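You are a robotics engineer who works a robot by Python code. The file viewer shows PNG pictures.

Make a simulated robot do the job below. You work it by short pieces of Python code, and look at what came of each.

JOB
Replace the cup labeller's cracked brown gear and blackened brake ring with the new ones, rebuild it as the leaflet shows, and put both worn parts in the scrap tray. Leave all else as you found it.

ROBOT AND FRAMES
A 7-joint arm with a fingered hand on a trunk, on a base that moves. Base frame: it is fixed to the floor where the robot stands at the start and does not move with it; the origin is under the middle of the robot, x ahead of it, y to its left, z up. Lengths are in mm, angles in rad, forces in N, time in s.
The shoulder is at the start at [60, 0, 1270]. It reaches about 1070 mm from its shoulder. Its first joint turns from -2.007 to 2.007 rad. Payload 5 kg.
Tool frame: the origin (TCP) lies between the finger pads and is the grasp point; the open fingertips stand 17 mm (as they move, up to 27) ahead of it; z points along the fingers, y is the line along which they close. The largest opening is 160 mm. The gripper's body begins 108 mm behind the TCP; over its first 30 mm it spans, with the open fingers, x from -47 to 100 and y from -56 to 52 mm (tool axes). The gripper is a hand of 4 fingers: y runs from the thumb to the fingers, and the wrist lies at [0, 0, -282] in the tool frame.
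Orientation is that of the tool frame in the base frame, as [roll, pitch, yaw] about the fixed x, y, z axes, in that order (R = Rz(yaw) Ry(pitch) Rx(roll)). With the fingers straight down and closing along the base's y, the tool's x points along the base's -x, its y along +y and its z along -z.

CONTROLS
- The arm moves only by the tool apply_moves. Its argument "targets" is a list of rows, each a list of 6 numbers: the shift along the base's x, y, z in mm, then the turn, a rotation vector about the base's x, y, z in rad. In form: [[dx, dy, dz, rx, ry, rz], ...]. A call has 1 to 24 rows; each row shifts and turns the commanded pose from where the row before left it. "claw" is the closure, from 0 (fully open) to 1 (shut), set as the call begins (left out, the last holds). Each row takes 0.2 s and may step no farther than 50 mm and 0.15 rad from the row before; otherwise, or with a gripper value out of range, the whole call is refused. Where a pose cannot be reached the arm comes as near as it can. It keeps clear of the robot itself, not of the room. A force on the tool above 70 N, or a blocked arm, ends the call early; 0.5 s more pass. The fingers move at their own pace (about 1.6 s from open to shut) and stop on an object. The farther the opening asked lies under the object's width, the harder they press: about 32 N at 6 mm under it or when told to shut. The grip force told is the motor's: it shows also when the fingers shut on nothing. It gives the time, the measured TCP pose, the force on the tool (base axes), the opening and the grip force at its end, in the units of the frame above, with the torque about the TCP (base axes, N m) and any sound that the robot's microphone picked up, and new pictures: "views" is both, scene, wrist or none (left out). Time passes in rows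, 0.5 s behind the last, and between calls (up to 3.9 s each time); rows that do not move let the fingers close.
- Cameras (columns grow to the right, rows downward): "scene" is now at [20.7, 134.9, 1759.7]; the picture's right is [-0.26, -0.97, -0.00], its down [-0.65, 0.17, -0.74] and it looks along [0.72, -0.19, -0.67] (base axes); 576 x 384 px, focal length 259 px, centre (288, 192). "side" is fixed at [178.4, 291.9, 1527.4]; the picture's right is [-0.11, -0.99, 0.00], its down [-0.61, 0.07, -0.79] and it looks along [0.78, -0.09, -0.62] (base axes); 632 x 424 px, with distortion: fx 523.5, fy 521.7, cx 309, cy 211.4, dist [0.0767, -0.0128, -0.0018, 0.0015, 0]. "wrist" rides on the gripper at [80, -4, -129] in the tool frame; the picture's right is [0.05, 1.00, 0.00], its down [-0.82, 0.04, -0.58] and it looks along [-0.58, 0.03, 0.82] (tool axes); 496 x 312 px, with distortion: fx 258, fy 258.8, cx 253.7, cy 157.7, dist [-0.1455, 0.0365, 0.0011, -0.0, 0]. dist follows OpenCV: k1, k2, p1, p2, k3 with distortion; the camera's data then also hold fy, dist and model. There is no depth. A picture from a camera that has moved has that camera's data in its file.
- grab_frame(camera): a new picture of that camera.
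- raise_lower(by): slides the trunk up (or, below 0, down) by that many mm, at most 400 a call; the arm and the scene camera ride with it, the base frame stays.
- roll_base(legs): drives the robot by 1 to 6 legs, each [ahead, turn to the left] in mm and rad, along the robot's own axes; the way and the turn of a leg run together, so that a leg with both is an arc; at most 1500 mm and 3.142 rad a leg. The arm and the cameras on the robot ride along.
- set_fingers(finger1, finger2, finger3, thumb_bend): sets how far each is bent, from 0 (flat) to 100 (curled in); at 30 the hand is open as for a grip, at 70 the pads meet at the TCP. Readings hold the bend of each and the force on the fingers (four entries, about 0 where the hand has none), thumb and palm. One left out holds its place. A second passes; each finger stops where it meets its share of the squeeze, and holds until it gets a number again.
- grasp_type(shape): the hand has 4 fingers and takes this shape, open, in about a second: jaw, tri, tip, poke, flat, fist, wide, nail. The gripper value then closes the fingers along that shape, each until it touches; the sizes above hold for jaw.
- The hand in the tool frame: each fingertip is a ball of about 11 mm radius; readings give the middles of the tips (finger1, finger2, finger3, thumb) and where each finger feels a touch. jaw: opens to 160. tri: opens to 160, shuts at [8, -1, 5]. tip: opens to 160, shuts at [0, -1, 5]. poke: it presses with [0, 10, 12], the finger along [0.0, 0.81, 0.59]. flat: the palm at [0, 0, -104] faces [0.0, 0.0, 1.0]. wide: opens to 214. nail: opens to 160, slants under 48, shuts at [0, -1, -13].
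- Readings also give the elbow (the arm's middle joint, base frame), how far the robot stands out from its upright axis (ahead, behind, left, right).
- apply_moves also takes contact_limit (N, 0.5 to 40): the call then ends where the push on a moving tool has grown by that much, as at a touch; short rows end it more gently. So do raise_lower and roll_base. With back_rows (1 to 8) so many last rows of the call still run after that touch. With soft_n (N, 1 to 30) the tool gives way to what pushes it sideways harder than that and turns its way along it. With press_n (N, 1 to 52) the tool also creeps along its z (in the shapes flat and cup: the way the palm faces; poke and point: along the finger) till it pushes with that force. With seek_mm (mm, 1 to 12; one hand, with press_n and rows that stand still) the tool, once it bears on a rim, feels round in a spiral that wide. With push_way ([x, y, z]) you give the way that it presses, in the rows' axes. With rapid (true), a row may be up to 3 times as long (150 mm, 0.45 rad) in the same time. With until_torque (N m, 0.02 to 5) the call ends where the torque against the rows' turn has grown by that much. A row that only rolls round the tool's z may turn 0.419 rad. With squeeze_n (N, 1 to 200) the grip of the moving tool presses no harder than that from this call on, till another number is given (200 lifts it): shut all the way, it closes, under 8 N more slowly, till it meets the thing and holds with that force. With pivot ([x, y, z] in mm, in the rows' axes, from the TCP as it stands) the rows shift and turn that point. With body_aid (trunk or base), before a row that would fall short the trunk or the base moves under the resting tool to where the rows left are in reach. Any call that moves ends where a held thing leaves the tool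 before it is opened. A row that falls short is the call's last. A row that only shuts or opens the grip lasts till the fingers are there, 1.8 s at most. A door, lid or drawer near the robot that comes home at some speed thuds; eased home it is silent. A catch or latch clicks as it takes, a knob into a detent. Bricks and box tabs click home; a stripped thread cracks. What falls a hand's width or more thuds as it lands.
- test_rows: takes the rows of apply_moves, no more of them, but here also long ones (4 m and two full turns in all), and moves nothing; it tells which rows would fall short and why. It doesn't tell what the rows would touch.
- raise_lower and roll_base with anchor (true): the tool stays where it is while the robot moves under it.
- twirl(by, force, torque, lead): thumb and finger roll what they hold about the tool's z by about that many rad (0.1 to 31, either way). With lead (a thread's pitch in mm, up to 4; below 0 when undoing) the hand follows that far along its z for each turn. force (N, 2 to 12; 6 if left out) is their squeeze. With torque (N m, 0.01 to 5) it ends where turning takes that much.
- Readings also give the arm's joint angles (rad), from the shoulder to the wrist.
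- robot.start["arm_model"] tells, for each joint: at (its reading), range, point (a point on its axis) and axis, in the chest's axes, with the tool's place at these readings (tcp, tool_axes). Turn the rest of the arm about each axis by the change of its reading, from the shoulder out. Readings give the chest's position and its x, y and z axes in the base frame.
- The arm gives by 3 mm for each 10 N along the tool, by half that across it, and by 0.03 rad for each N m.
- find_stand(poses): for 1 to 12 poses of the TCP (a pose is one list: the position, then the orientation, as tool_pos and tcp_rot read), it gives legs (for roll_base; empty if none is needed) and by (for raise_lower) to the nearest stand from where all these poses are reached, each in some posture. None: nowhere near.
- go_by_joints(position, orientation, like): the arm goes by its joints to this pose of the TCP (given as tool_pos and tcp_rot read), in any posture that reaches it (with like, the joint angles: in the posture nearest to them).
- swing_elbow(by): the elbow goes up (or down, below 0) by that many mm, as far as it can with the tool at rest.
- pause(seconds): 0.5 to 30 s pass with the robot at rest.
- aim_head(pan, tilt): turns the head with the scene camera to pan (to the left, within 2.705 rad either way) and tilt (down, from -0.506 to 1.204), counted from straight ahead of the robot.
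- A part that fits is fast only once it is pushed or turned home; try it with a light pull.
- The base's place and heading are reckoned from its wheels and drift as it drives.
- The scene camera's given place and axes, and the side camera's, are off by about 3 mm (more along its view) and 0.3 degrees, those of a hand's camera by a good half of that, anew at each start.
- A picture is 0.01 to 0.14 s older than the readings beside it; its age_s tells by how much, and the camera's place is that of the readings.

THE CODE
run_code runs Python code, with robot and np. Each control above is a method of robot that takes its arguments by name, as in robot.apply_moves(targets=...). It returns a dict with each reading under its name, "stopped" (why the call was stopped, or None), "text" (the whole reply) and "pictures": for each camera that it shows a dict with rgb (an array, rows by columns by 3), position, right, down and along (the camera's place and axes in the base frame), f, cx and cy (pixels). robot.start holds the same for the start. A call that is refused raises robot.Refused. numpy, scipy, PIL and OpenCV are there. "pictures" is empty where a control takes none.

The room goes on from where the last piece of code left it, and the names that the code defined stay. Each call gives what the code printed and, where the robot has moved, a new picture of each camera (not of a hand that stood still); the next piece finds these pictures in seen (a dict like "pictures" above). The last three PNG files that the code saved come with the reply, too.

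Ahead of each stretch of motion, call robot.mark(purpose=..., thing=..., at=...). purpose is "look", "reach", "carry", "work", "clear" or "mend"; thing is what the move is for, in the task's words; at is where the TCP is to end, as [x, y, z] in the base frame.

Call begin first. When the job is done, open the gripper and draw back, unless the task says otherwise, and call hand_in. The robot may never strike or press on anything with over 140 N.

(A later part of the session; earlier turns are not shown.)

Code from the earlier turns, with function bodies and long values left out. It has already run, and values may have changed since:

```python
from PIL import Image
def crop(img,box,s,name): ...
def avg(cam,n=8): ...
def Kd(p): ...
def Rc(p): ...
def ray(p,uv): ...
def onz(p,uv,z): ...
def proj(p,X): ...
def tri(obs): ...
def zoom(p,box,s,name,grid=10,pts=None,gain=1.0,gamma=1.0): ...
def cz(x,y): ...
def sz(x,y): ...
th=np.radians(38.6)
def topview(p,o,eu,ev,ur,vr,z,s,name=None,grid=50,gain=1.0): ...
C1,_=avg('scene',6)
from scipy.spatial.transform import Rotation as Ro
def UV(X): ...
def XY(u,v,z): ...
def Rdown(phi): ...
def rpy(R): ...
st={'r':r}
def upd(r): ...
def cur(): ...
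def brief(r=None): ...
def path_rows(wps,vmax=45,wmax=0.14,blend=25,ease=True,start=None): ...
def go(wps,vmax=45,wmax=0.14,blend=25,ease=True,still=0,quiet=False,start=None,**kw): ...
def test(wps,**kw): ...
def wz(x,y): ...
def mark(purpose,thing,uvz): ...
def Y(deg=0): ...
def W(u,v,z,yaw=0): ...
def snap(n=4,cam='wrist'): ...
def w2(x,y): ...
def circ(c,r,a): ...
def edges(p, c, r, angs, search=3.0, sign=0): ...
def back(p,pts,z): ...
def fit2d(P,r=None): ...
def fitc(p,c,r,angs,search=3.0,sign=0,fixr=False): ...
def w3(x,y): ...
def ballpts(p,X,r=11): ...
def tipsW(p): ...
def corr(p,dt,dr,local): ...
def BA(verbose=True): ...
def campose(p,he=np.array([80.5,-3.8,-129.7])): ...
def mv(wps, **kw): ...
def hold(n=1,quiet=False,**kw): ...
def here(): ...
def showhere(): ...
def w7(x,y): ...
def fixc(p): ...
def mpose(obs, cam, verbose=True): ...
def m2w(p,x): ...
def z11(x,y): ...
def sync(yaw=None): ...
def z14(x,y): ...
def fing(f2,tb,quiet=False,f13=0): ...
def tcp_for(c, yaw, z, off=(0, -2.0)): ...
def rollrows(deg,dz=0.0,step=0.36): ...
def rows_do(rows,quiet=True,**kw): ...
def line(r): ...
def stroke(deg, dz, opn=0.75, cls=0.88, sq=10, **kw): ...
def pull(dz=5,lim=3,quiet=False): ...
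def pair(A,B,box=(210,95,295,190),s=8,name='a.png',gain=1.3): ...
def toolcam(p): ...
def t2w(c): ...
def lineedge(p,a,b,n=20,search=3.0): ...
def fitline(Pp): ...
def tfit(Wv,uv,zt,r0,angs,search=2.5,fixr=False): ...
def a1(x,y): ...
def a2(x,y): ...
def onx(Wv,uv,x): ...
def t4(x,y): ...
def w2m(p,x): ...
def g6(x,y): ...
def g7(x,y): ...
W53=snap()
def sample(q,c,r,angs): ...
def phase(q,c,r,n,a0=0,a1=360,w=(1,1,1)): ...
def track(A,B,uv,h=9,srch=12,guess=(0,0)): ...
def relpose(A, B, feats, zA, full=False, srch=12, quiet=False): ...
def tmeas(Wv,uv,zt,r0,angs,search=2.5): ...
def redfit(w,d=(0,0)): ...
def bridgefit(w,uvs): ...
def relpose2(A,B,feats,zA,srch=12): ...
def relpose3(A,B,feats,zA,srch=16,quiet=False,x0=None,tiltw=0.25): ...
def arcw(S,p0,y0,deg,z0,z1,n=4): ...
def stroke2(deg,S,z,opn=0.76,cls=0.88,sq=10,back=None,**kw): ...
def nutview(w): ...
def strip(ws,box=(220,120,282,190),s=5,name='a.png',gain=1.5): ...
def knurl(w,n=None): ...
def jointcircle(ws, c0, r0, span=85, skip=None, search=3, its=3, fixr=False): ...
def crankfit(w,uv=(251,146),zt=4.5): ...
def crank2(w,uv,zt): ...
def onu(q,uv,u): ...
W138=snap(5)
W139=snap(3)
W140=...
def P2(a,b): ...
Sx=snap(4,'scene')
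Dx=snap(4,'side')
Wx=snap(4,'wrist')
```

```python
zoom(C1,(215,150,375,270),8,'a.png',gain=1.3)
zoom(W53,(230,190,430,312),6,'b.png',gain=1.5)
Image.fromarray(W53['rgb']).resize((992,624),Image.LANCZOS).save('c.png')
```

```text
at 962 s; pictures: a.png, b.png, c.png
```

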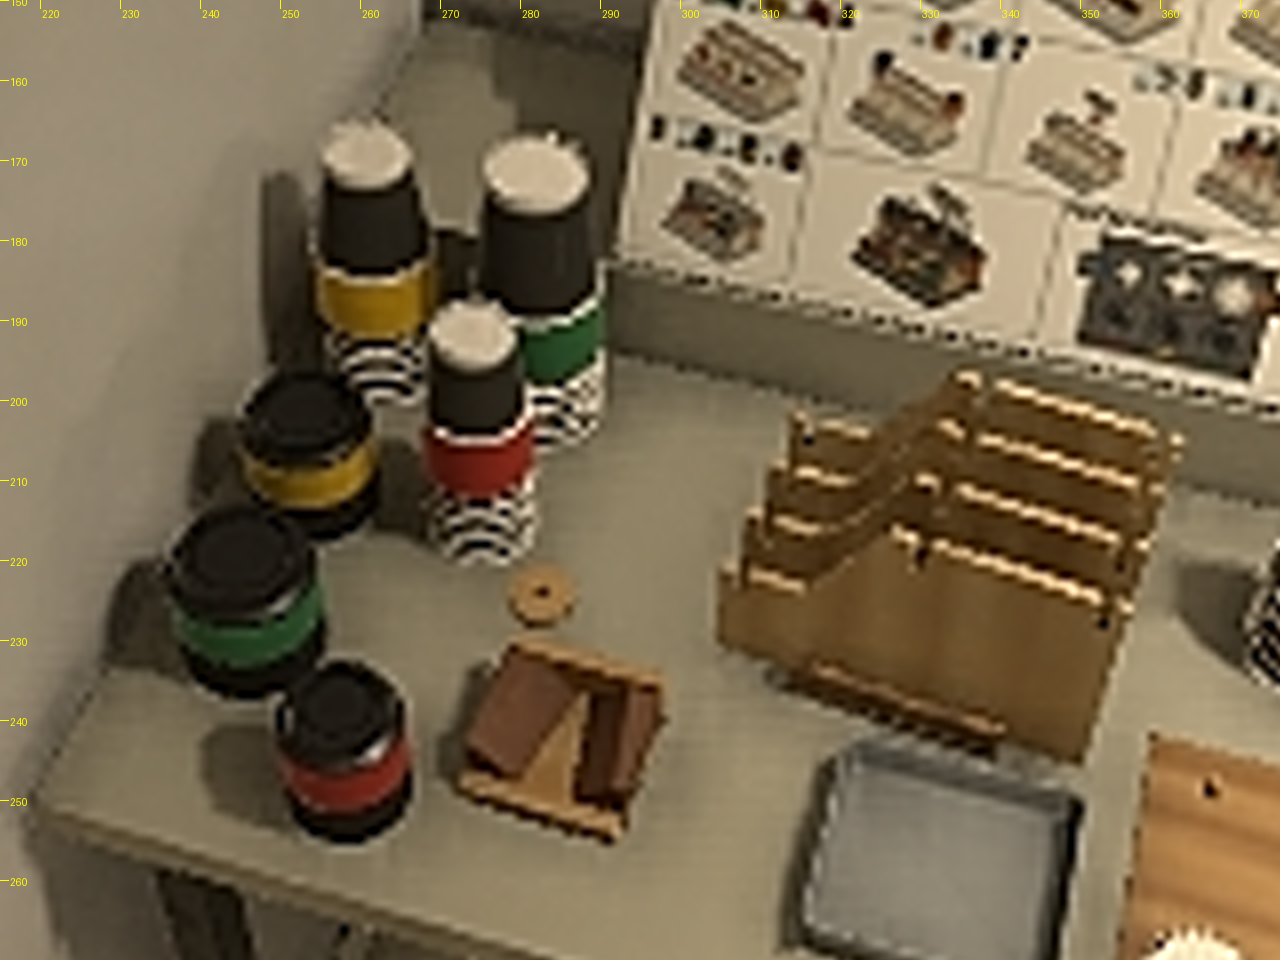

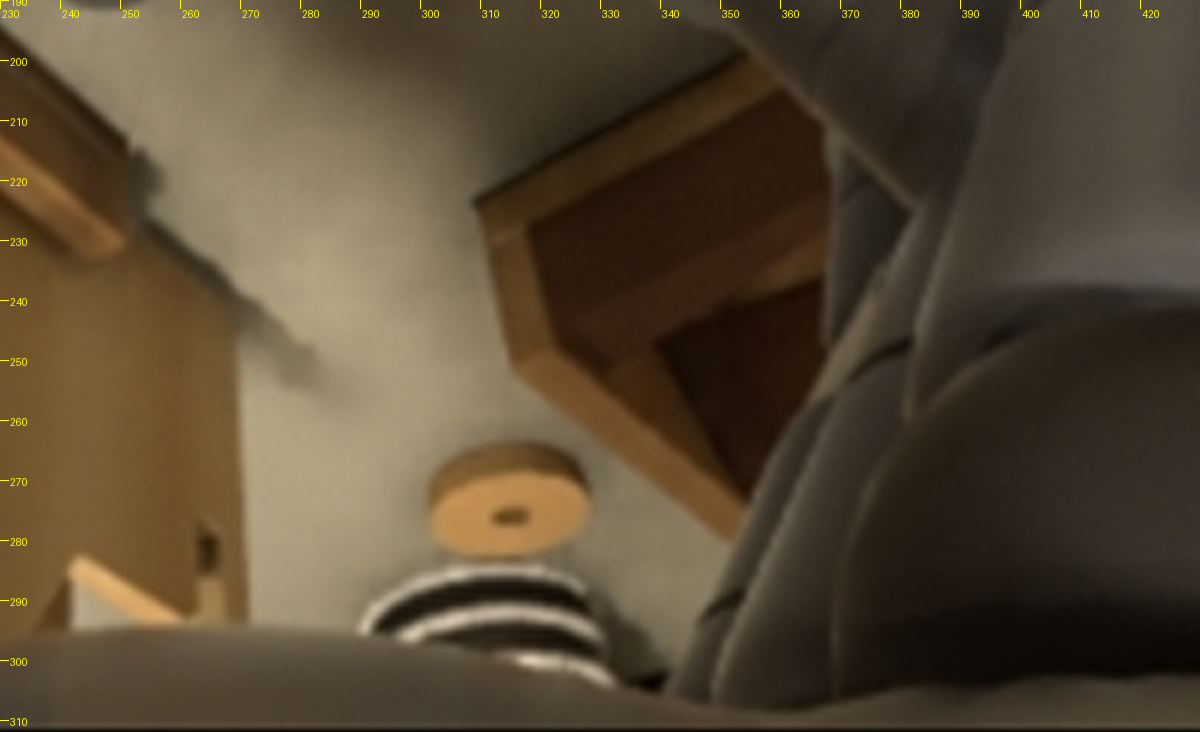

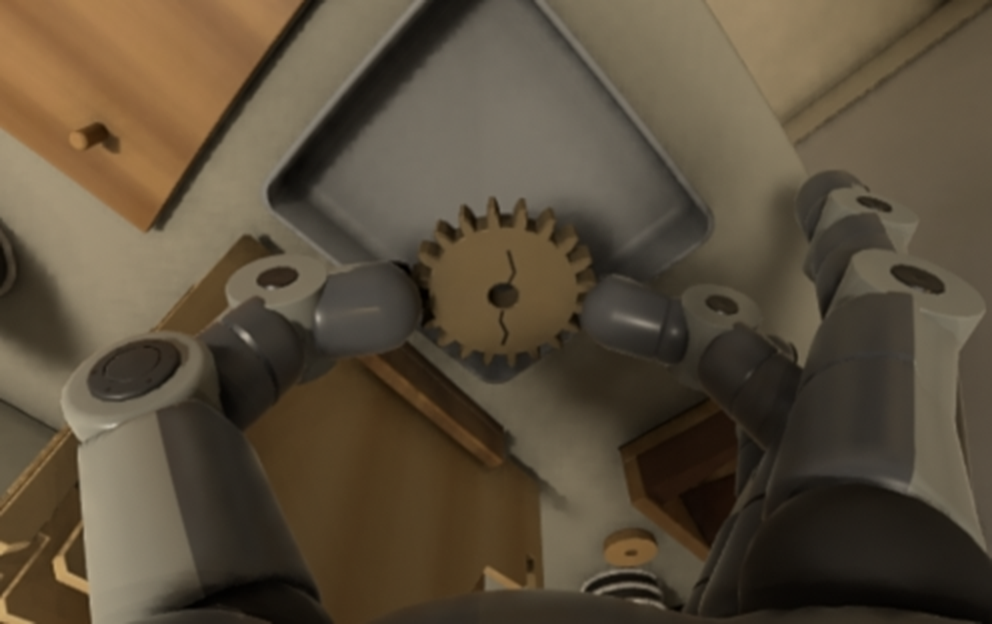

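```python
w53=fixc(W53)
def sp(x,y): return (80+x/7,160+y/7)
def cp(x,y): return (215+x/8,150+y/8)
def wp(x,y): return (230+x/6,190+y/6)
def T3(obs,name):
    X,res=tri(obs);print(name,UV(X).round(1),res)
    return UV(X)
T3([(Sx,sp(550,486)),(C1,cp(542,592))],'ring S,C1')
T3([(Sx,sp(550,486)),(w53,wp(510,516))],'ring S,W')
for p_,uv in ((Sx,sp(550,486)),(C1,cp(542,592)),(w53,wp(510,516))): print(UV(onz(p_,uv,787.5)).round(1))
T3([(Sx,sp(316,306)),(C1,cp(473,334))],'red top')
T3([(Sx,sp(300,112)),(C1,cp(536,174))],'green top')
T3([(Sx,sp(103,171)),(C1,cp(367,155))],'yellow top')
# base outlines
for nm,p_,pts in (('redbase S',Sx,[sp(456,499),sp(490,485),sp(512,460),sp(521,432)]),('redbase C',C1,[cp(490,566),cp(520,556),cp(537,530),cp(445,552)]),('redbase W',w53,[wp(505,564),wp(440,572),wp(380,602),wp(560,574),wp(590,597)])):
    print(nm,[UV(onz(p_,u,781))[:2].round(0) for u in pts])
print('crate S',[UV(onz(Sx,sp(*u),808))[:2].round(0) for u in ((531,553),(703,517),(722,680),(546,712))])
T3([(Sx,sp(703,517)),(C1,cp(661,677)),(w53,wp(513,372))],'crate back right top')
T3([(Sx,sp(531,553)),(C1,cp(515,636))],'crate back left top')
print('crate W',[UV(onz(w53,wp(*u),z))[:2].round(0) for u,z in (((473,203),780),((513,372),808),((730,540),808))])
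for i,(a_,b_) in enumerate((((727,385),(722,566)),((723,330),(748,513)),((713,272),(768,466)),((706,214),(793,412)))):
    T3([(Sx,sp(*a_)),(C1,cp(*b_))],'divider top-left %d'%i)
T3([(Sx,sp(777,452)),(C1,cp(718,638)),(w53,wp(236,318))],'divider bottom-left')
T3([(Sx,sp(862,262)),(C1,cp(893,535))],'divider high-left')
T3([(Sx,sp(812,365)),(C1,cp(806,586)),(w53,wp(75,560))],'divider knee')
T3([(Sx,sp(1085,205)),(C1,cp(1130,605))],'divider high-right')
print('divider lower corner',UV(onz(w53,wp(236,318),783)).round(0),UV(onz(Sx,sp(777,452),783)).round(0))
```

```text
ring S,C1 [-442.3  810.   795.6] [array([0.27, 0.22]), array([-0.09, -0.27])]
ring S,W [-450.4  821.9  778.8] [array([ 0.01, -0.22]), array([ 0.46, -0.38])]
[-446.7  815.9  787.5]
[-443.5  814.4  787.5]
[-436.7  815.6  787.5]
red top [-494.6  852.5  950.2] [array([0.22, 0.19]), array([-0.06, -0.21])]
green top [-492.1  949.2  986.2] [array([0.28, 0.26]), array([-0.07, -0.27])]
yellow top [-594.2  945.9  974.2] [array([0.17, 0.15]), array([-0.04, -0.15])]
redbase S [array([-502.,  824.]), array([-483.,  829.]), array([-471.,  842.]), array([-467.,  860.])]
redbase C [array([-481.,  827.]), array([-467.,  840.]), array([-464.,  862.]), array([-510.,  829.])]
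redbase W [array([-466.,  835.]), array([-458.,  849.]), array([-460.,  870.]), array([-481.,  828.]), array([-498.,  829.])]
crate S [array([-448.,  765.]), array([-355.,  764.]), array([-348.,  667.]), array([-438.,  672.])]
crate back right top [-355.6  764.8  810.2] [array([-0.24, -0.41]), array([ 0.17, -0.05]), array([ 1.29, -1.5 ])]
crate back left top [-436.9  752.   830.7] [array([0.26, 0.21]), array([-0.09, -0.27])]
crate W [array([-345.,  762.]), array([-360.,  769.]), array([-448.,  769.])]
divider top-left 0 [-345.   853.1  800.2] [array([-0.69, -0.53]), array([0.29, 0.69])]
divider top-left 1 [-336.1  870.4  832. ] [array([-0.68, -0.54]), array([0.28, 0.69])]
divider top-left 2 [-334.1  899.5  845.8] [array([-0.13, -0.11]), array([0.05, 0.14])]
divider top-left 3 [-326.4  917.1  877.4] [array([-0.01, -0.01]), array([0.  , 0.01])]
divider bottom-left [-328.5  809.4  790.4] [array([-2.52, -0.55]), array([1.52, 1.21]), array([-0.1 , -1.24])]
divider high-left [-260.1  919.6  792.3] [array([0.36, 0.33]), array([-0.15, -0.41])]
divider knee [-285.6  813.1  858.5] [array([-1.9 ,  0.87]), array([1.12, 0.38]), array([-3.55,  0.11])]
divider high-right [-120.3  939.3  767.6] [array([1.23, 1.25]), array([-0.56, -1.58])]
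divider lower corner [-338.  817.  783.] [-321.  809.  783.]
at 962 s; pictures: none, as the robot has not moved
```

```python
print([ (k_, UV(np.array(globals()[k_]['tcp'][0])).round(1), globals()[k_]['tips'].tolist()) for k_ in ('W53','W54','W138','W139','W140') if 'tcp' in globals()[k_]])
tv=topview(w53,XY(0,0,0),XY(1,0,0),XY(0,1,0),(-300,-80),(620,840),808,4.5,'a.png',grid=20,gain=1.4)
tv=topview(Sx,XY(0,0,0),XY(1,0,0),XY(0,1,0),(-300,-80),(620,840),808,4.5,'b.png',grid=20,gain=1.4)
print('gear',UV(onz(Sx,sp(1031,563),789)).round(1))
print('rim S',[UV(onz(Sx,sp(*u),808))[:2].round(0) for u in ((894,478),(1112,428),(1152,610),(915,672))])
print('rim W',[UV(onz(w53,(u[0]/2,u[1]/2),808))[:2].round(0) for u in ((266,190),(712,222),(495,382))])
for i,a_ in enumerate(((727,385),(723,330),(713,272),(706,214))): print('div',UV(onz(Sx,sp(*a_),859)).round(0))
print('high',UV(onz(Sx,sp(862,262),930)).round(0),UV(onz(Sx,sp(862,262),950)).round(0))
```

```text
[('W53', array([-189.1,  708.5,  849.6]), [[29.6, 95.1, 5.0], [0.7, 31.8, -11.7], [-29.8, 93.8, 5.6], [0.1, -36.0, -13.7]]), ('W54', array([-178.8,  699.3,  794.4]), [[29.6, 95.1, 5.0], [0.5, 35.5, -9.7], [-29.8, 93.8, 5.6], [-0.2, -36.9, -10.1]]), ('W138', array([437.6, 765.5, 821.6]), [[30.0, 122.6, -13.1], [0.1, 33.0, -11.4], [-30.1, 124.3, -14.1], [0.2, -33.8, -13.8]]), ('W139', array([438.7, 766.7, 794.5]), [[30.0, 122.6, -13.1], [0.0, 30.6, -11.6], [-29.9, 124.8, -14.5], [0.0, -33.5, -14.5]]), ('W140', array([438.5, 766.8, 797.8]), [[29.6, 97.9, 2.6], [0.0, 23.0, -10.8], [-29.9, 99.3, 2.3], [0.4, -27.8, -14.0]])]
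gear [-184.8  701.2  789. ]
rim S [array([-251.,  762.]), array([-127.,  763.]), array([-122.,  650.]), array([-249.,  646.])]
rim W [array([-120.,  761.]), array([-237.,  650.]), array([-241.,  762.])]
div [-324.  814.  859.]
div [-325.  849.  859.]
div [-329.  890.  859.]
div [-332.  931.  859.]
high [-231.  827.  930.] [-226.  813.  950.]
at 962 s; pictures: a.png, b.png
```

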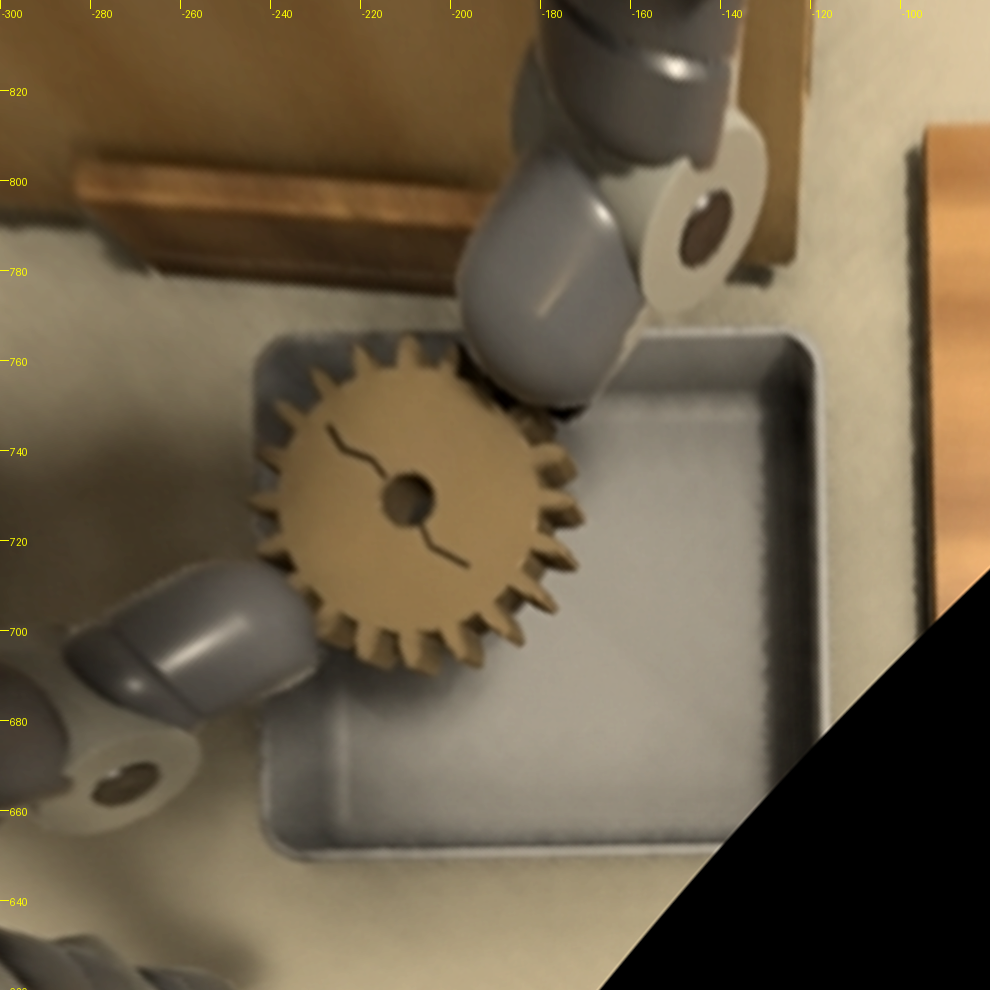

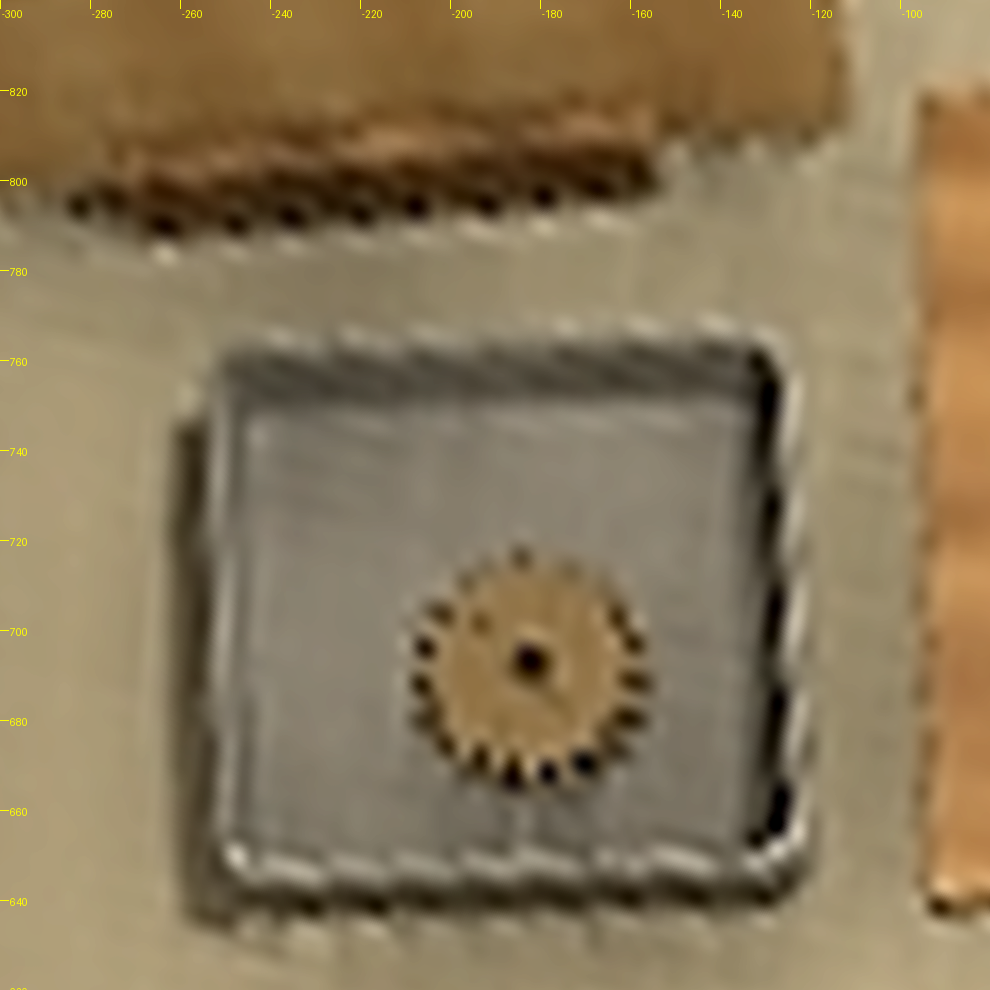

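```python
strip([W138,W139,W140],box=(190,95,320,190),s=3.8,name='a.png',gain=2.0)
zoom(Dx,(285,170,415,290),9,'b.png',gain=1.7)
zoom(W138,(190,110,320,185),10,'c.png',gain=2.2)
```

```text
at 962 s; pictures: a.png, b.png, c.png
```

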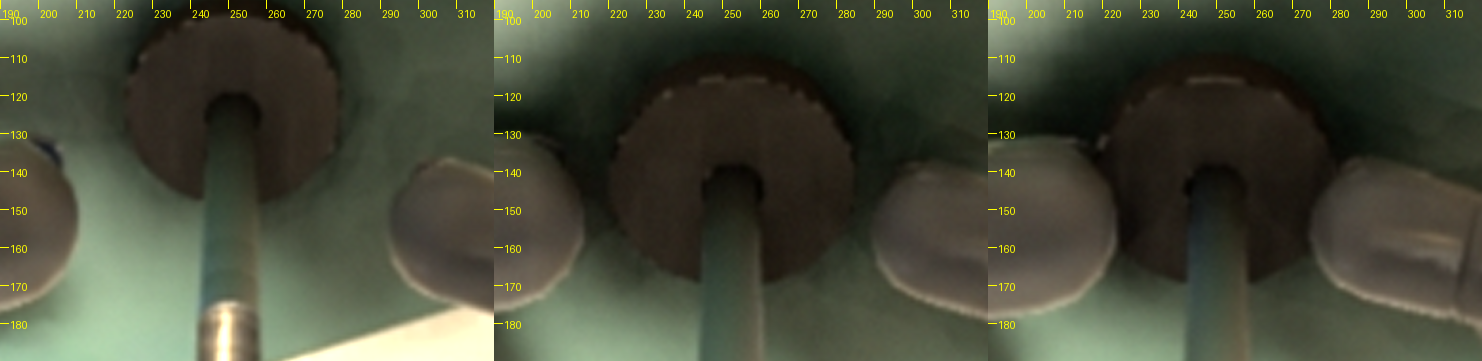

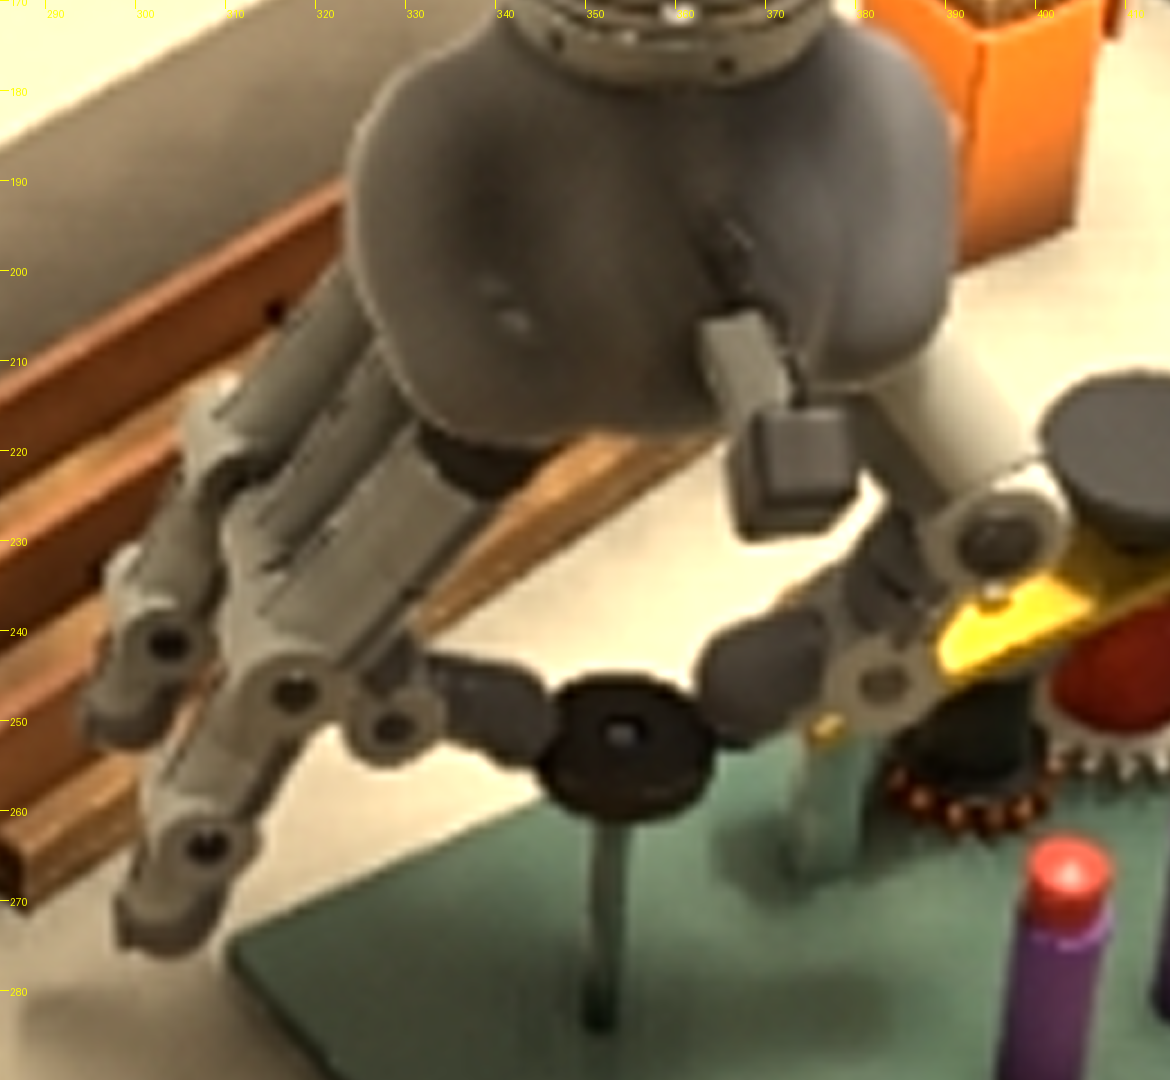

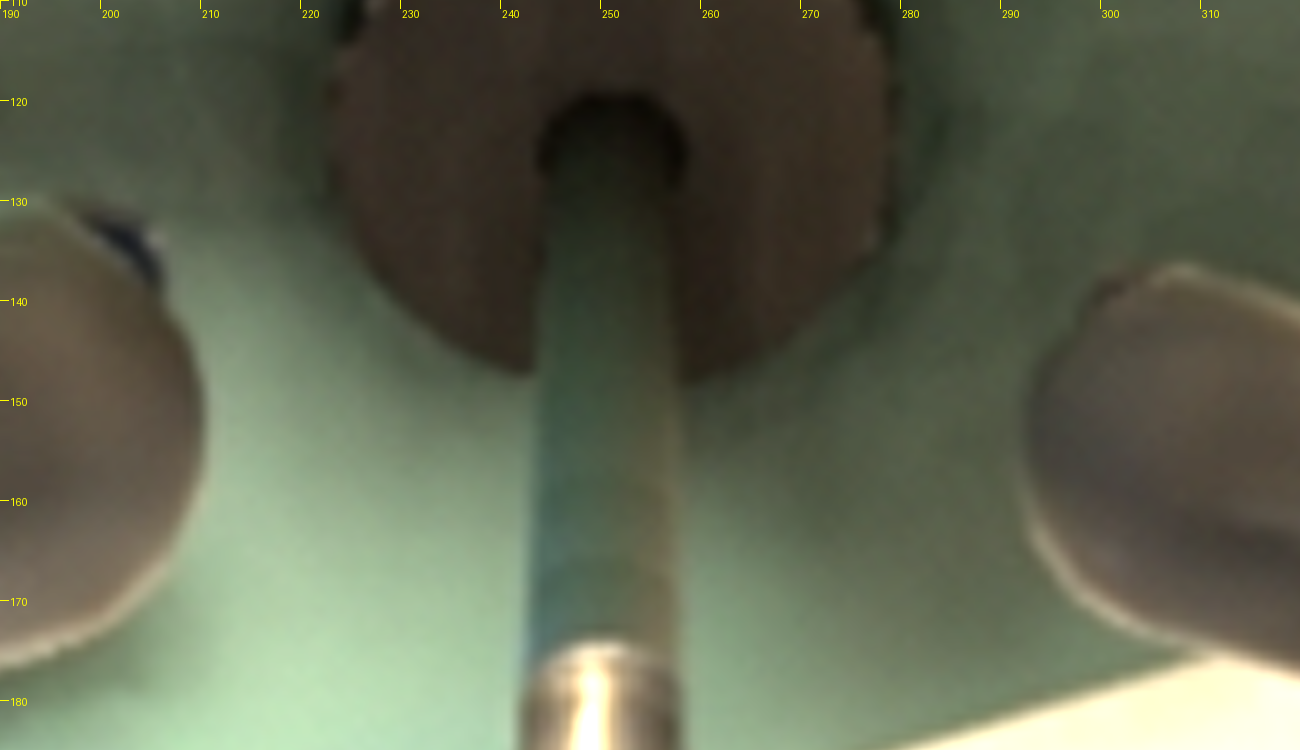

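```python
def RL(yaw,theta=0,phi=0):
    # theta: lean away from the camera side; phi: finger side raised
    return Y(yaw)@Ro.from_euler('x',-phi,degrees=True).as_matrix()@Ro.from_euler('y',theta,degrees=True).as_matrix()
def chain(pts,n=6):
    out=[]
    for a,b in zip(pts[:-1],pts[1:]):
        for t in np.linspace(0,1,n): out.append(np.array(a)*(1-t)+np.array(b)*t)
    return out
def handmodel(sag=False,op=0):
    M={}
    M['f2']=chain([(0,23+op,-11,10),(0,45+op,-22,12),(0,60+op/2,-52,13),(0,38,-100,13)])
    M['th']=chain([(0,-28-op,-14,12),(0,-51-op,-22,14),(0,-71-op/2,-57,16),(0,-38,-100,16)])
    for nm,x in (('f1',30),('f3',-30)):
        M[nm]=chain([(x,95,5,11),(x,88,-20,12),(x,69,-58,13),(x,38,-100,13)] if sag else [(x,124,-14,11),(x,105,-33,12),(x,76,-65,13),(x,38,-100,13)])
    M['body']=[np.array((x,y,z,22)) for x in (-26,0,28) for y in (-34,0,31) for z in (-126,-150)]+[np.array((0,0,z,38)) for z in (-180,-220,-260)]
    M['cam']=[np.array(a) for a in ((83,-4,-133,13),(89,-4,-141,13),(65,-4,-135,7))]
    return {k:np.array(v,float) for k,v in M.items()}
def dbox(P,lo,hi): return np.linalg.norm(np.maximum(np.maximum(np.array(lo)-P,P-np.array(hi)),0),axis=1)
def dcone(P,c,prof):
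    rr=np.hypot(P[:,0]-c[0],P[:,1]-c[1]);zs=np.arange(prof[0][0],prof[-1][0]+.1,2.);rs=np.interp(zs,[a for a,b in prof],[b for a,b in prof])
    return np.hypot(np.maximum(rr[:,None]-rs[None],0),P[:,2:3]-zs[None]).min(1)
OB={'bench':lambda P:P[:,2]-779.5,
 'red':lambda P:dcone(P,(-497,859),[(779,35),(875,35),(941,23)]),
 'green':lambda P:dcone(P,(-493,957),[(779,42),(880,42),(977,28)]),
 'crate':lambda P:dbox(P,(-447,665,779),(-345,768,810)),
 'divlow':lambda P:dbox(P,(-326,808,779),(-118,945,860)),
 'divhigh':lambda P:np.minimum(dbox(P,(-235,808,779),(-118,945,952)),dbox(P,(-262,808,779),(-118,945,905))),
 'bar':lambda P:dbox(P,(-284,783,779),(-150,808,803)),
 'tray':lambda P:np.min([dbox(P,a,b) for a,b in (((-244,650,779),(-242,768,808)),((-120,650,779),(-118,768,808)),((-244,650,779),(-118,652,808)),((-244,766,779),(-118,768,808)))],0),
 'gear':lambda P:dcone(P,(-179,700),[(781,27.5),(789,27.5)])}
def clear(uvz,R,sag=False,op=0,lim=15):
    out=[]
    for k,S in handmodel(sag,op).items():
        P=np.array([UV(R@s[:3]) for s in S])+np.array(uvz)
        for o,f in OB.items():
            d=(f(P)-S[:,3]).min()
            if d<lim: out.append((round(float(d),1),k,o))
    return sorted(out)
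for phi,z,u in ((0,808,-204),(10,803,-203),(15,800,-202),(20,797,-201)):
    print(phi,z,clear((u,742,z),RL(90,0,phi),True,0),'| open',clear((u,742,z),RL(90,0,phi),True,6,6))
for yaw in (-42,-37,-32):
    for t_ in (18,22,25):
        print(yaw,t_,clear((-443,817,785),RL(yaw,t_,4),False,8))
```

```text
0 808 [(5.8, 'f2', 'tray'), (7.0, 'f3', 'bar'), (12.5, 'f1', 'bench'), (12.5, 'f3', 'bench')] | open [(3.6, 'f2', 'tray')]
10 803 [(8.0, 'f2', 'tray'), (9.9, 'f3', 'bar'), (11.2, 'th', 'tray')] | open [(5.8, 'f2', 'tray')]
15 800 [(4.7, 'th', 'tray'), (9.3, 'f2', 'tray'), (11.0, 'th', 'gear'), (11.9, 'f3', 'bar'), (14.6, 'th', 'bench')] | open [(0.3, 'th', 'tray')]
20 797 [(-4.6, 'th', 'tray'), (6.7, 'th', 'bench'), (7.3, 'th', 'gear'), (10.9, 'f2', 'tray'), (14.7, 'f3', 'bar')] | open [(-8.0, 'th', 'tray'), (4.7, 'th', 'bench')]
-42 18 [(-5.2, 'cam', 'red'), (-1.0, 'f3', 'divlow'), (4.3, 'th', 'bench'), (7.2, 'f3', 'bench'), (8.1, 'f2', 'bench'), (12.7, 'th', 'crate')]
-42 22 [(-1.3, 'f3', 'divlow'), (3.9, 'th', 'bench'), (4.9, 'f3', 'bench'), (5.5, 'cam', 'red'), (7.8, 'f2', 'bench'), (11.6, 'th', 'crate')]
-42 25 [(-1.4, 'f3', 'divlow'), (3.2, 'f3', 'bench'), (3.6, 'th', 'bench'), (7.6, 'f2', 'bench'), (10.8, 'th', 'crate'), (13.6, 'cam', 'red')]
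-37 18 [(-2.9, 'cam', 'red'), (4.3, 'th', 'bench'), (5.5, 'f3', 'divlow'), (7.2, 'f3', 'bench'), (8.1, 'f2', 'bench'), (8.7, 'th', 'crate')]
-37 22 [(3.9, 'th', 'bench'), (4.9, 'f3', 'bench'), (5.2, 'f3', 'divlow'), (7.4, 'cam', 'red'), (7.6, 'th', 'crate'), (7.8, 'f2', 'bench')]
-37 25 [(3.2, 'f3', 'bench'), (3.6, 'th', 'bench'), (5.1, 'f3', 'divlow'), (6.8, 'th', 'crate'), (7.6, 'f2', 'bench')]
-32 18 [(-0.0, 'cam', 'red'), (4.3, 'th', 'bench'), (4.6, 'th', 'crate'), (7.2, 'f3', 'bench'), (8.1, 'f2', 'bench'), (12.7, 'f3', 'divlow')]
-32 22 [(3.5, 'th', 'crate'), (3.9, 'th', 'bench'), (4.9, 'f3', 'bench'), (7.8, 'f2', 'bench'), (9.6, 'cam', 'red'), (12.5, 'f3', 'divlow')]
-32 25 [(2.7, 'th', 'crate'), (3.2, 'f3', 'bench'), (3.6, 'th', 'bench'), (7.6, 'f2', 'bench'), (12.4, 'f3', 'divlow')]
at 962 s; pictures: none, as the robot has not moved
```

```python
p0=UV(st['cmd'][0])
RT=RL(90,0,10)
wps=[W(p0[0],p0[1],912,54),W(100,730,912,90),W(-170,738,895,RT),W(-203,741,842,RT)]
test(wps,blend=22)
mark('carry','blackened brake ring',(-203,742,801))
r=mv([W(p0[0],p0[1],886,54)],vmax=14,ease=False,quiet=True) if False else None
rows=path_rows([W(p0[0],p0[1],885,54)],vmax=11,ease=False,start=st['cmd'])+path_rows(wps,vmax=45,blend=22,start=W(p0[0],p0[1],885,54))
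print(len(rows),np.round(rows[:3],1))
r=rows_do(rows[:24],quiet=False)
if len(rows)>24 and not r['stopped']: r=rows_do(rows[24:],quiet=False)
W142=snap(4);showhere()
Image.fromarray(W142['rgb']).resize((992,624),Image.LANCZOS).save('a.png')
topview(fixc(W142),XY(0,0,0),XY(1,0,0),XY(0,1,0),(-300,-80),(620,840),808,4.5,'b.png',grid=20,gain=1.4)
```

```text
every row is in reach
fingertips at the last pose, as now bent (base frame): [[370.0, 676.0, 856.0], [440.0, 637.0, 858.0], [417.0, 714.0, 855.0], [471.0, 597.0, 852.0]]
18 [[  0.   -0.   11.    0.    0.    0. ]
 [ -1.7   1.7  23.3   0.    0.    0. ]
 [-29.6  30.    3.7   0.    0.    0.1]]
t 966.4 stop None | UV [-201.6  740.9  840.6] yaw 89.0 zax [-0.118  0.133 -0.984] | F [-0.   0.1 -0.2] M [-0.03  0.05  0.01] gap 25.4 grip 10.5
    finger forces: [0.1, 8.9, 0.0, 0.0, 8.7, 0.0]
    fingertips: [[29.7, 95.1, 4.4], [0.0, 23.0, -10.8], [-30.1, 95.7, 5.2], [0.3, -28.2, -13.4]]
    touch: [-, [0.2, 15.5, -1.4], -, [-0.3, -20.1, -1.5]]
    joints allow a turn about the tool's z of: [5.411, -2.618]
true UV [-203.44  739.88  840.17] yaw 88.85 zax [-0.1766 -0.0109 -0.9842]
at 966 s; pictures: scene, wrist, side, a.png, b.png
```

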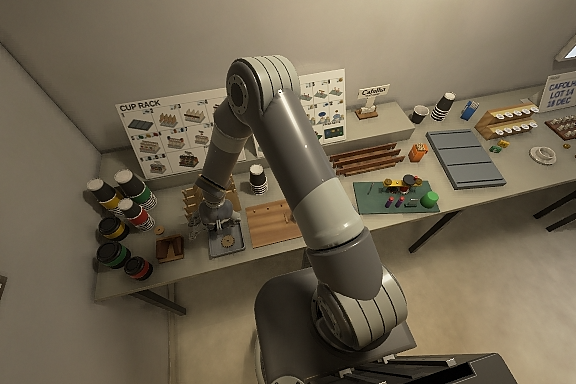

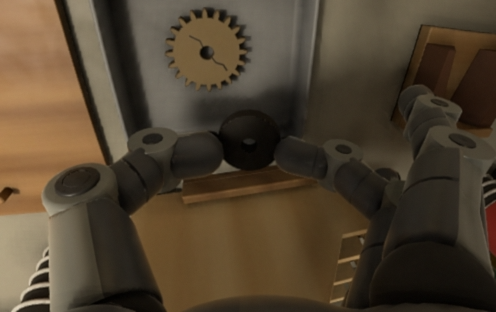

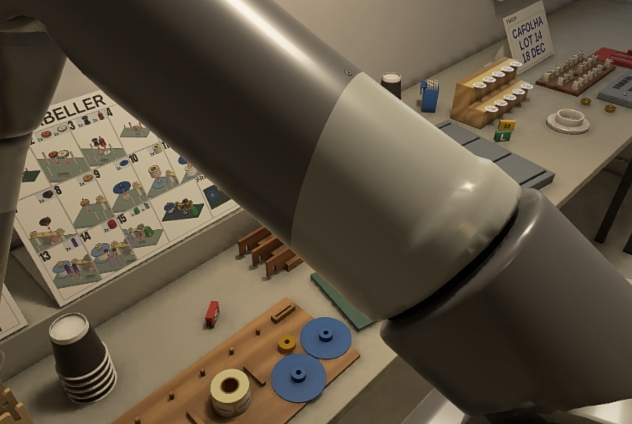

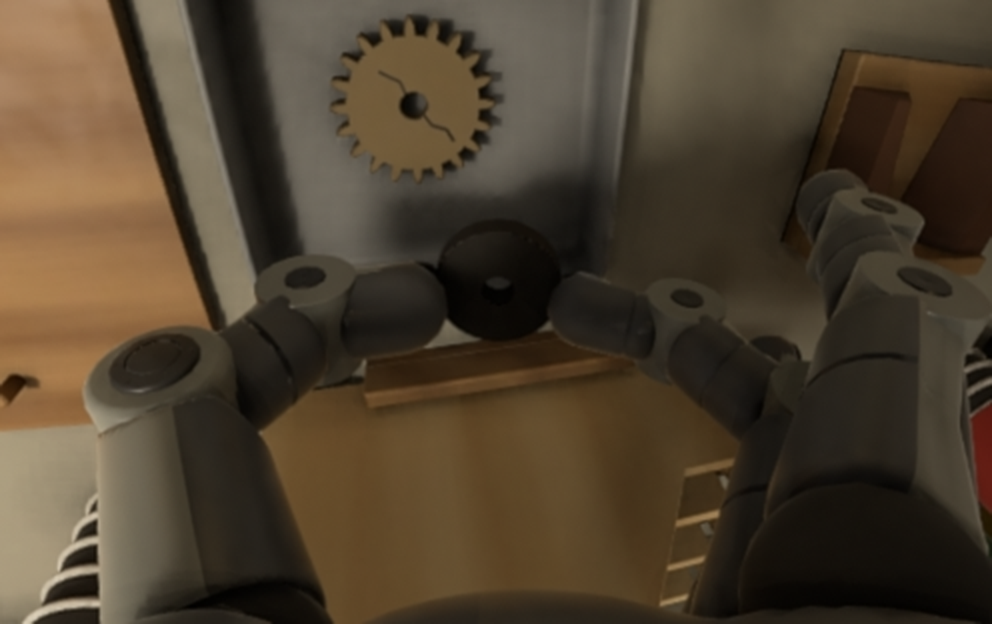

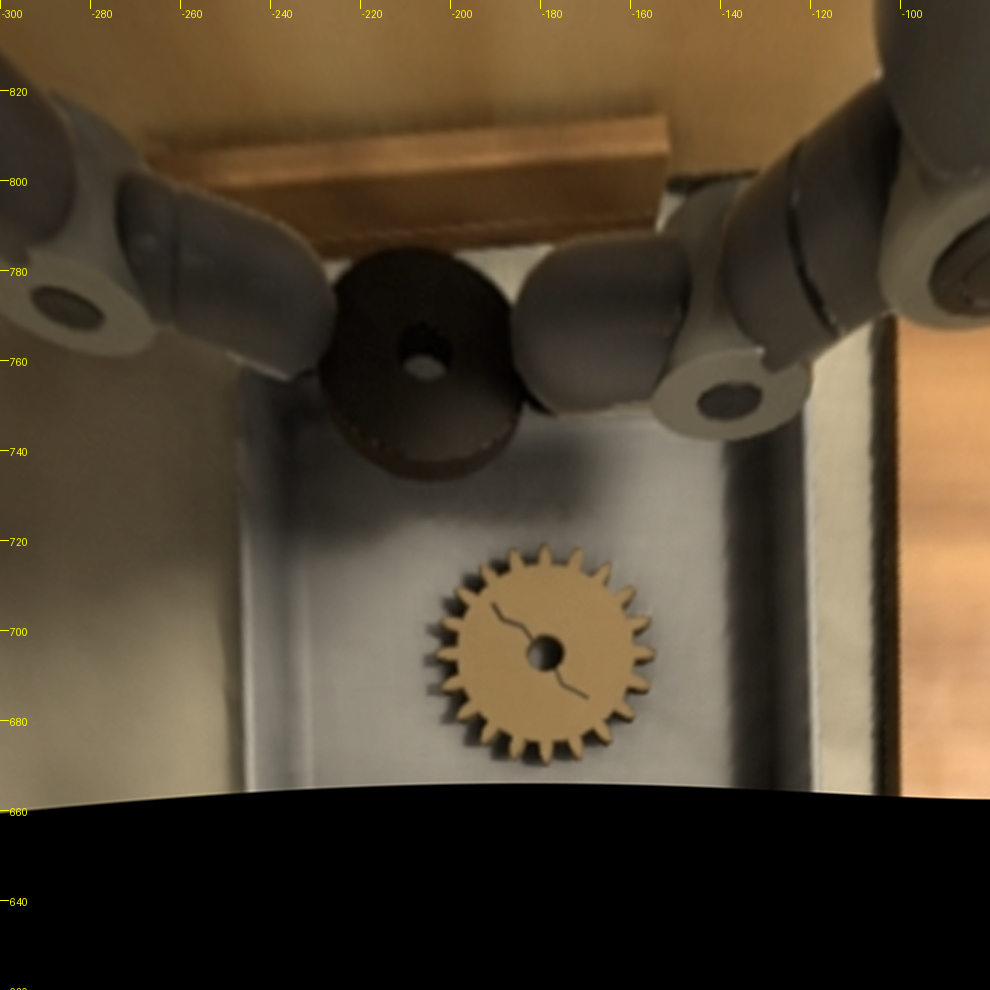

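```python
r=mv([W(-203.5,742,812,RT)],vmax=18,quiet=True)
r=mv([W(-203.5,742,801.5,RT)],vmax=5,contact_limit=6)
if not r['stopped']:
    mark('clear','blackened brake ring',(-203.5,742,801.5))
    r=hold(2,claw=0.755)
W143=snap(3)
def pathclear(wps,start,lim=15,op=6,**kw):
    rows=path_rows(wps,start=start,**kw);p,R=start;p=p.copy()
    for i,w in enumerate(rows):
        p=p+np.array(w[:3]);R=Ro.from_rotvec(w[3:]).as_matrix()@R
        print(i,UV(p).round(0),round(float(np.degrees(np.arctan2(R[1,1],R[0,1])-th))),clear(UV(p),R,False,op,lim)[:3])
RN=RL(-35,24,4)
wps=[W(-203.5,740,850,RL(90,0,6)),W(-315,738,888,RL(62,4,4)),W(-378,768,888,RL(-8,18,4)),W(-440,813,850,RN),W(-441,815,830,RN)]
pathclear(wps,st['cmd'] or cur(),lim=25)
test(wps)
```

```text
t 968.4 stop None | UV [-203.6  742.1  800.4] yaw 89.0 zax [-0.118  0.133 -0.984] | F [-0.6  0.1 -0.3] M [-0.05 -0.03 -0.02] gap 25.4 grip 9.8
    finger forces: [0.0, 8.8, 0.0, 0.1, 8.7, 0.1]
    fingertips: [[29.7, 95.1, 4.4], [0.0, 23.0, -10.8], [-30.1, 95.7, 5.2], [0.3, -28.2, -13.4]]
    touch: [-, [0.6, 16.7, -1.5], -, [-0.1, -20.1, -1.6]]
    joints allow a turn about the tool's z of: [5.411, -2.793]
t 970.1 stop None | UV [-203.4  742.2  800.7] yaw 89.0 zax [-0.116  0.135 -0.984] | F [-0.6 -1.6 -0.3] M [ 0.02 -0.   -0.02] gap 39.5 grip 0.2
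    mean force: [-0.01, -0.01, 0.18]
    finger forces: [0.0, 0.0, 0.0, 0.1, 0.0, 0.1]
    fingertips: [[30.2, 123.9, -15.5], [0.1, 29.1, -12.2], [-29.8, 122.4, -13.3], [-0.1, -32.8, -14.2]]
    joints allow a turn about the tool's z of: [5.411, -2.793]
0 [-204.  741.  825.] 90 [(19.0, 'body', 'divhigh'), (23.9, 'f2', 'tray'), (24.0, 'f3', 'divhigh')]
1 [-218.  740.  855.] 86 [(24.1, 'f3', 'divhigh')]
2 [-248.  739.  865.] 79 []
3 [-279.  739.  876.] 71 []
4 [-309.  740.  885.] 64 []
5 [-320.  742.  887.] 56 []
6 [-327.  744.  888.] 48 []
7 [-334.  747.  888.] 41 []
8 [-341.  750.  888.] 33 []
9 [-348.  754.  888.] 26 []
10 [-355.  757.  888.] 18 []
11 [-361.  760.  888.] 10 []
12 [-368.  764.  887.] 3 []
13 [-374.  767.  886.] -5 []
14 [-388.  775.  881.] -12 [(23.0, 'f3', 'divlow')]
15 [-405.  788.  871.] -20 [(13.0, 'f3', 'divlow')]
16 [-423.  800.  861.] -27 [(4.4, 'f3', 'divlow')]
17 [-439.  812.  849.] -35 [(3.5, 'f3', 'divlow')]
18 [-441.  815.  830.] -35 [(6.0, 'f3', 'divlow'), (22.9, 'th', 'crate')]
every row is in reach
fingertips at the last pose, as now bent (base frame): [[482.0, 882.0, 864.0], [391.0, 850.0, 843.0], [486.0, 828.0, 838.0], [328.0, 845.0, 840.0]]
at 970 s; pictures: scene, wrist, side
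```

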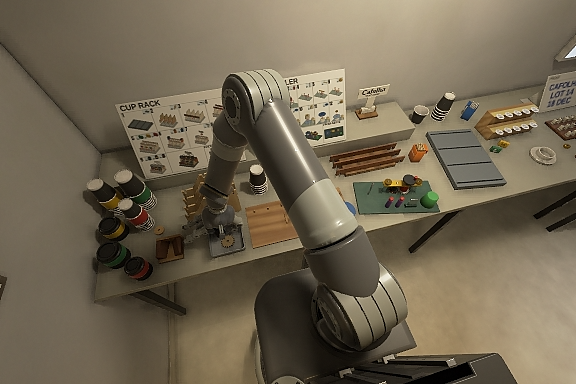

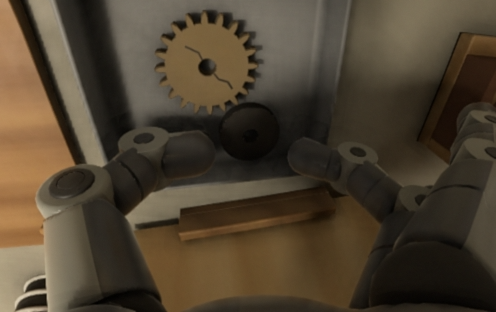

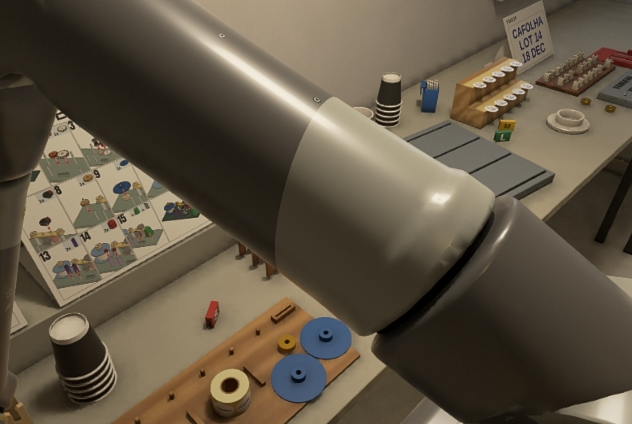

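```python
wps=[W(-203.5,740,850,RL(90,0,6)),W(-315,738,892,RL(62,4,4)),W(-385,770,895,RL(-8,18,4)),W(-443,815,876,RN)]
pathclear(wps,st['cmd'],lim=20)
mark('reach','new brake ring',(-443,817,785))
r=mv(wps,claw=0.74)
W144=snap(4);showhere()
Image.fromarray(W144['rgb']).resize((1240,780),Image.LANCZOS).save('a.png')
topview(fixc(W144),XY(0,0,0),XY(1,0,0),XY(0,1,0),(-560,-300),(720,980),787.5,4,'b.png',grid=20,gain=1.3)
```

```text
0 [-204.  741.  826.] 90 [(19.0, 'body', 'divhigh')]
1 [-220.  740.  856.] 86 []
2 [-251.  739.  868.] 78 []
3 [-282.  739.  880.] 70 []
4 [-313.  740.  890.] 62 []
5 [-322.  743.  891.] 55 []
6 [-330.  745.  892.] 47 []
7 [-338.  749.  893.] 39 []
8 [-346.  752.  893.] 31 []
9 [-354.  756.  894.] 23 []
10 [-362.  759.  894.] 15 []
11 [-369.  763.  894.] 8 []
12 [-377.  767.  894.] 0 []
13 [-384.  771.  893.] -8 []
14 [-402.  783.  889.] -16 []
15 [-419.  796.  884.] -24 []
16 [-435.  809.  878.] -31 []
17 [-443.  815.  876.] -35 []
t 974.2 stop None | UV [-442.8  815.8  875.3] yaw -35.9 zax [ 0.044  0.419 -0.907] | F [-0.6  0.2  0.5] M [-0.    0.03  0.  ] gap 40.7 grip 0.0
    finger forces: [0.1, 0.0, 0.1, 0.0, 0.1, 0.1]
    fingertips: [[30.6, 124.1, -14.7], [0.0, 30.7, -12.0], [-29.9, 122.2, -12.3], [0.3, -33.7, -14.6]]
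    joints allow a turn about the tool's z of: [2.793, -5.236]
true UV [-443.51  815.45  875.14] yaw -36.06 zax [-0.3014  0.2965 -0.9063]
at 974 s; pictures: scene, wrist, side, a.png, b.png
```

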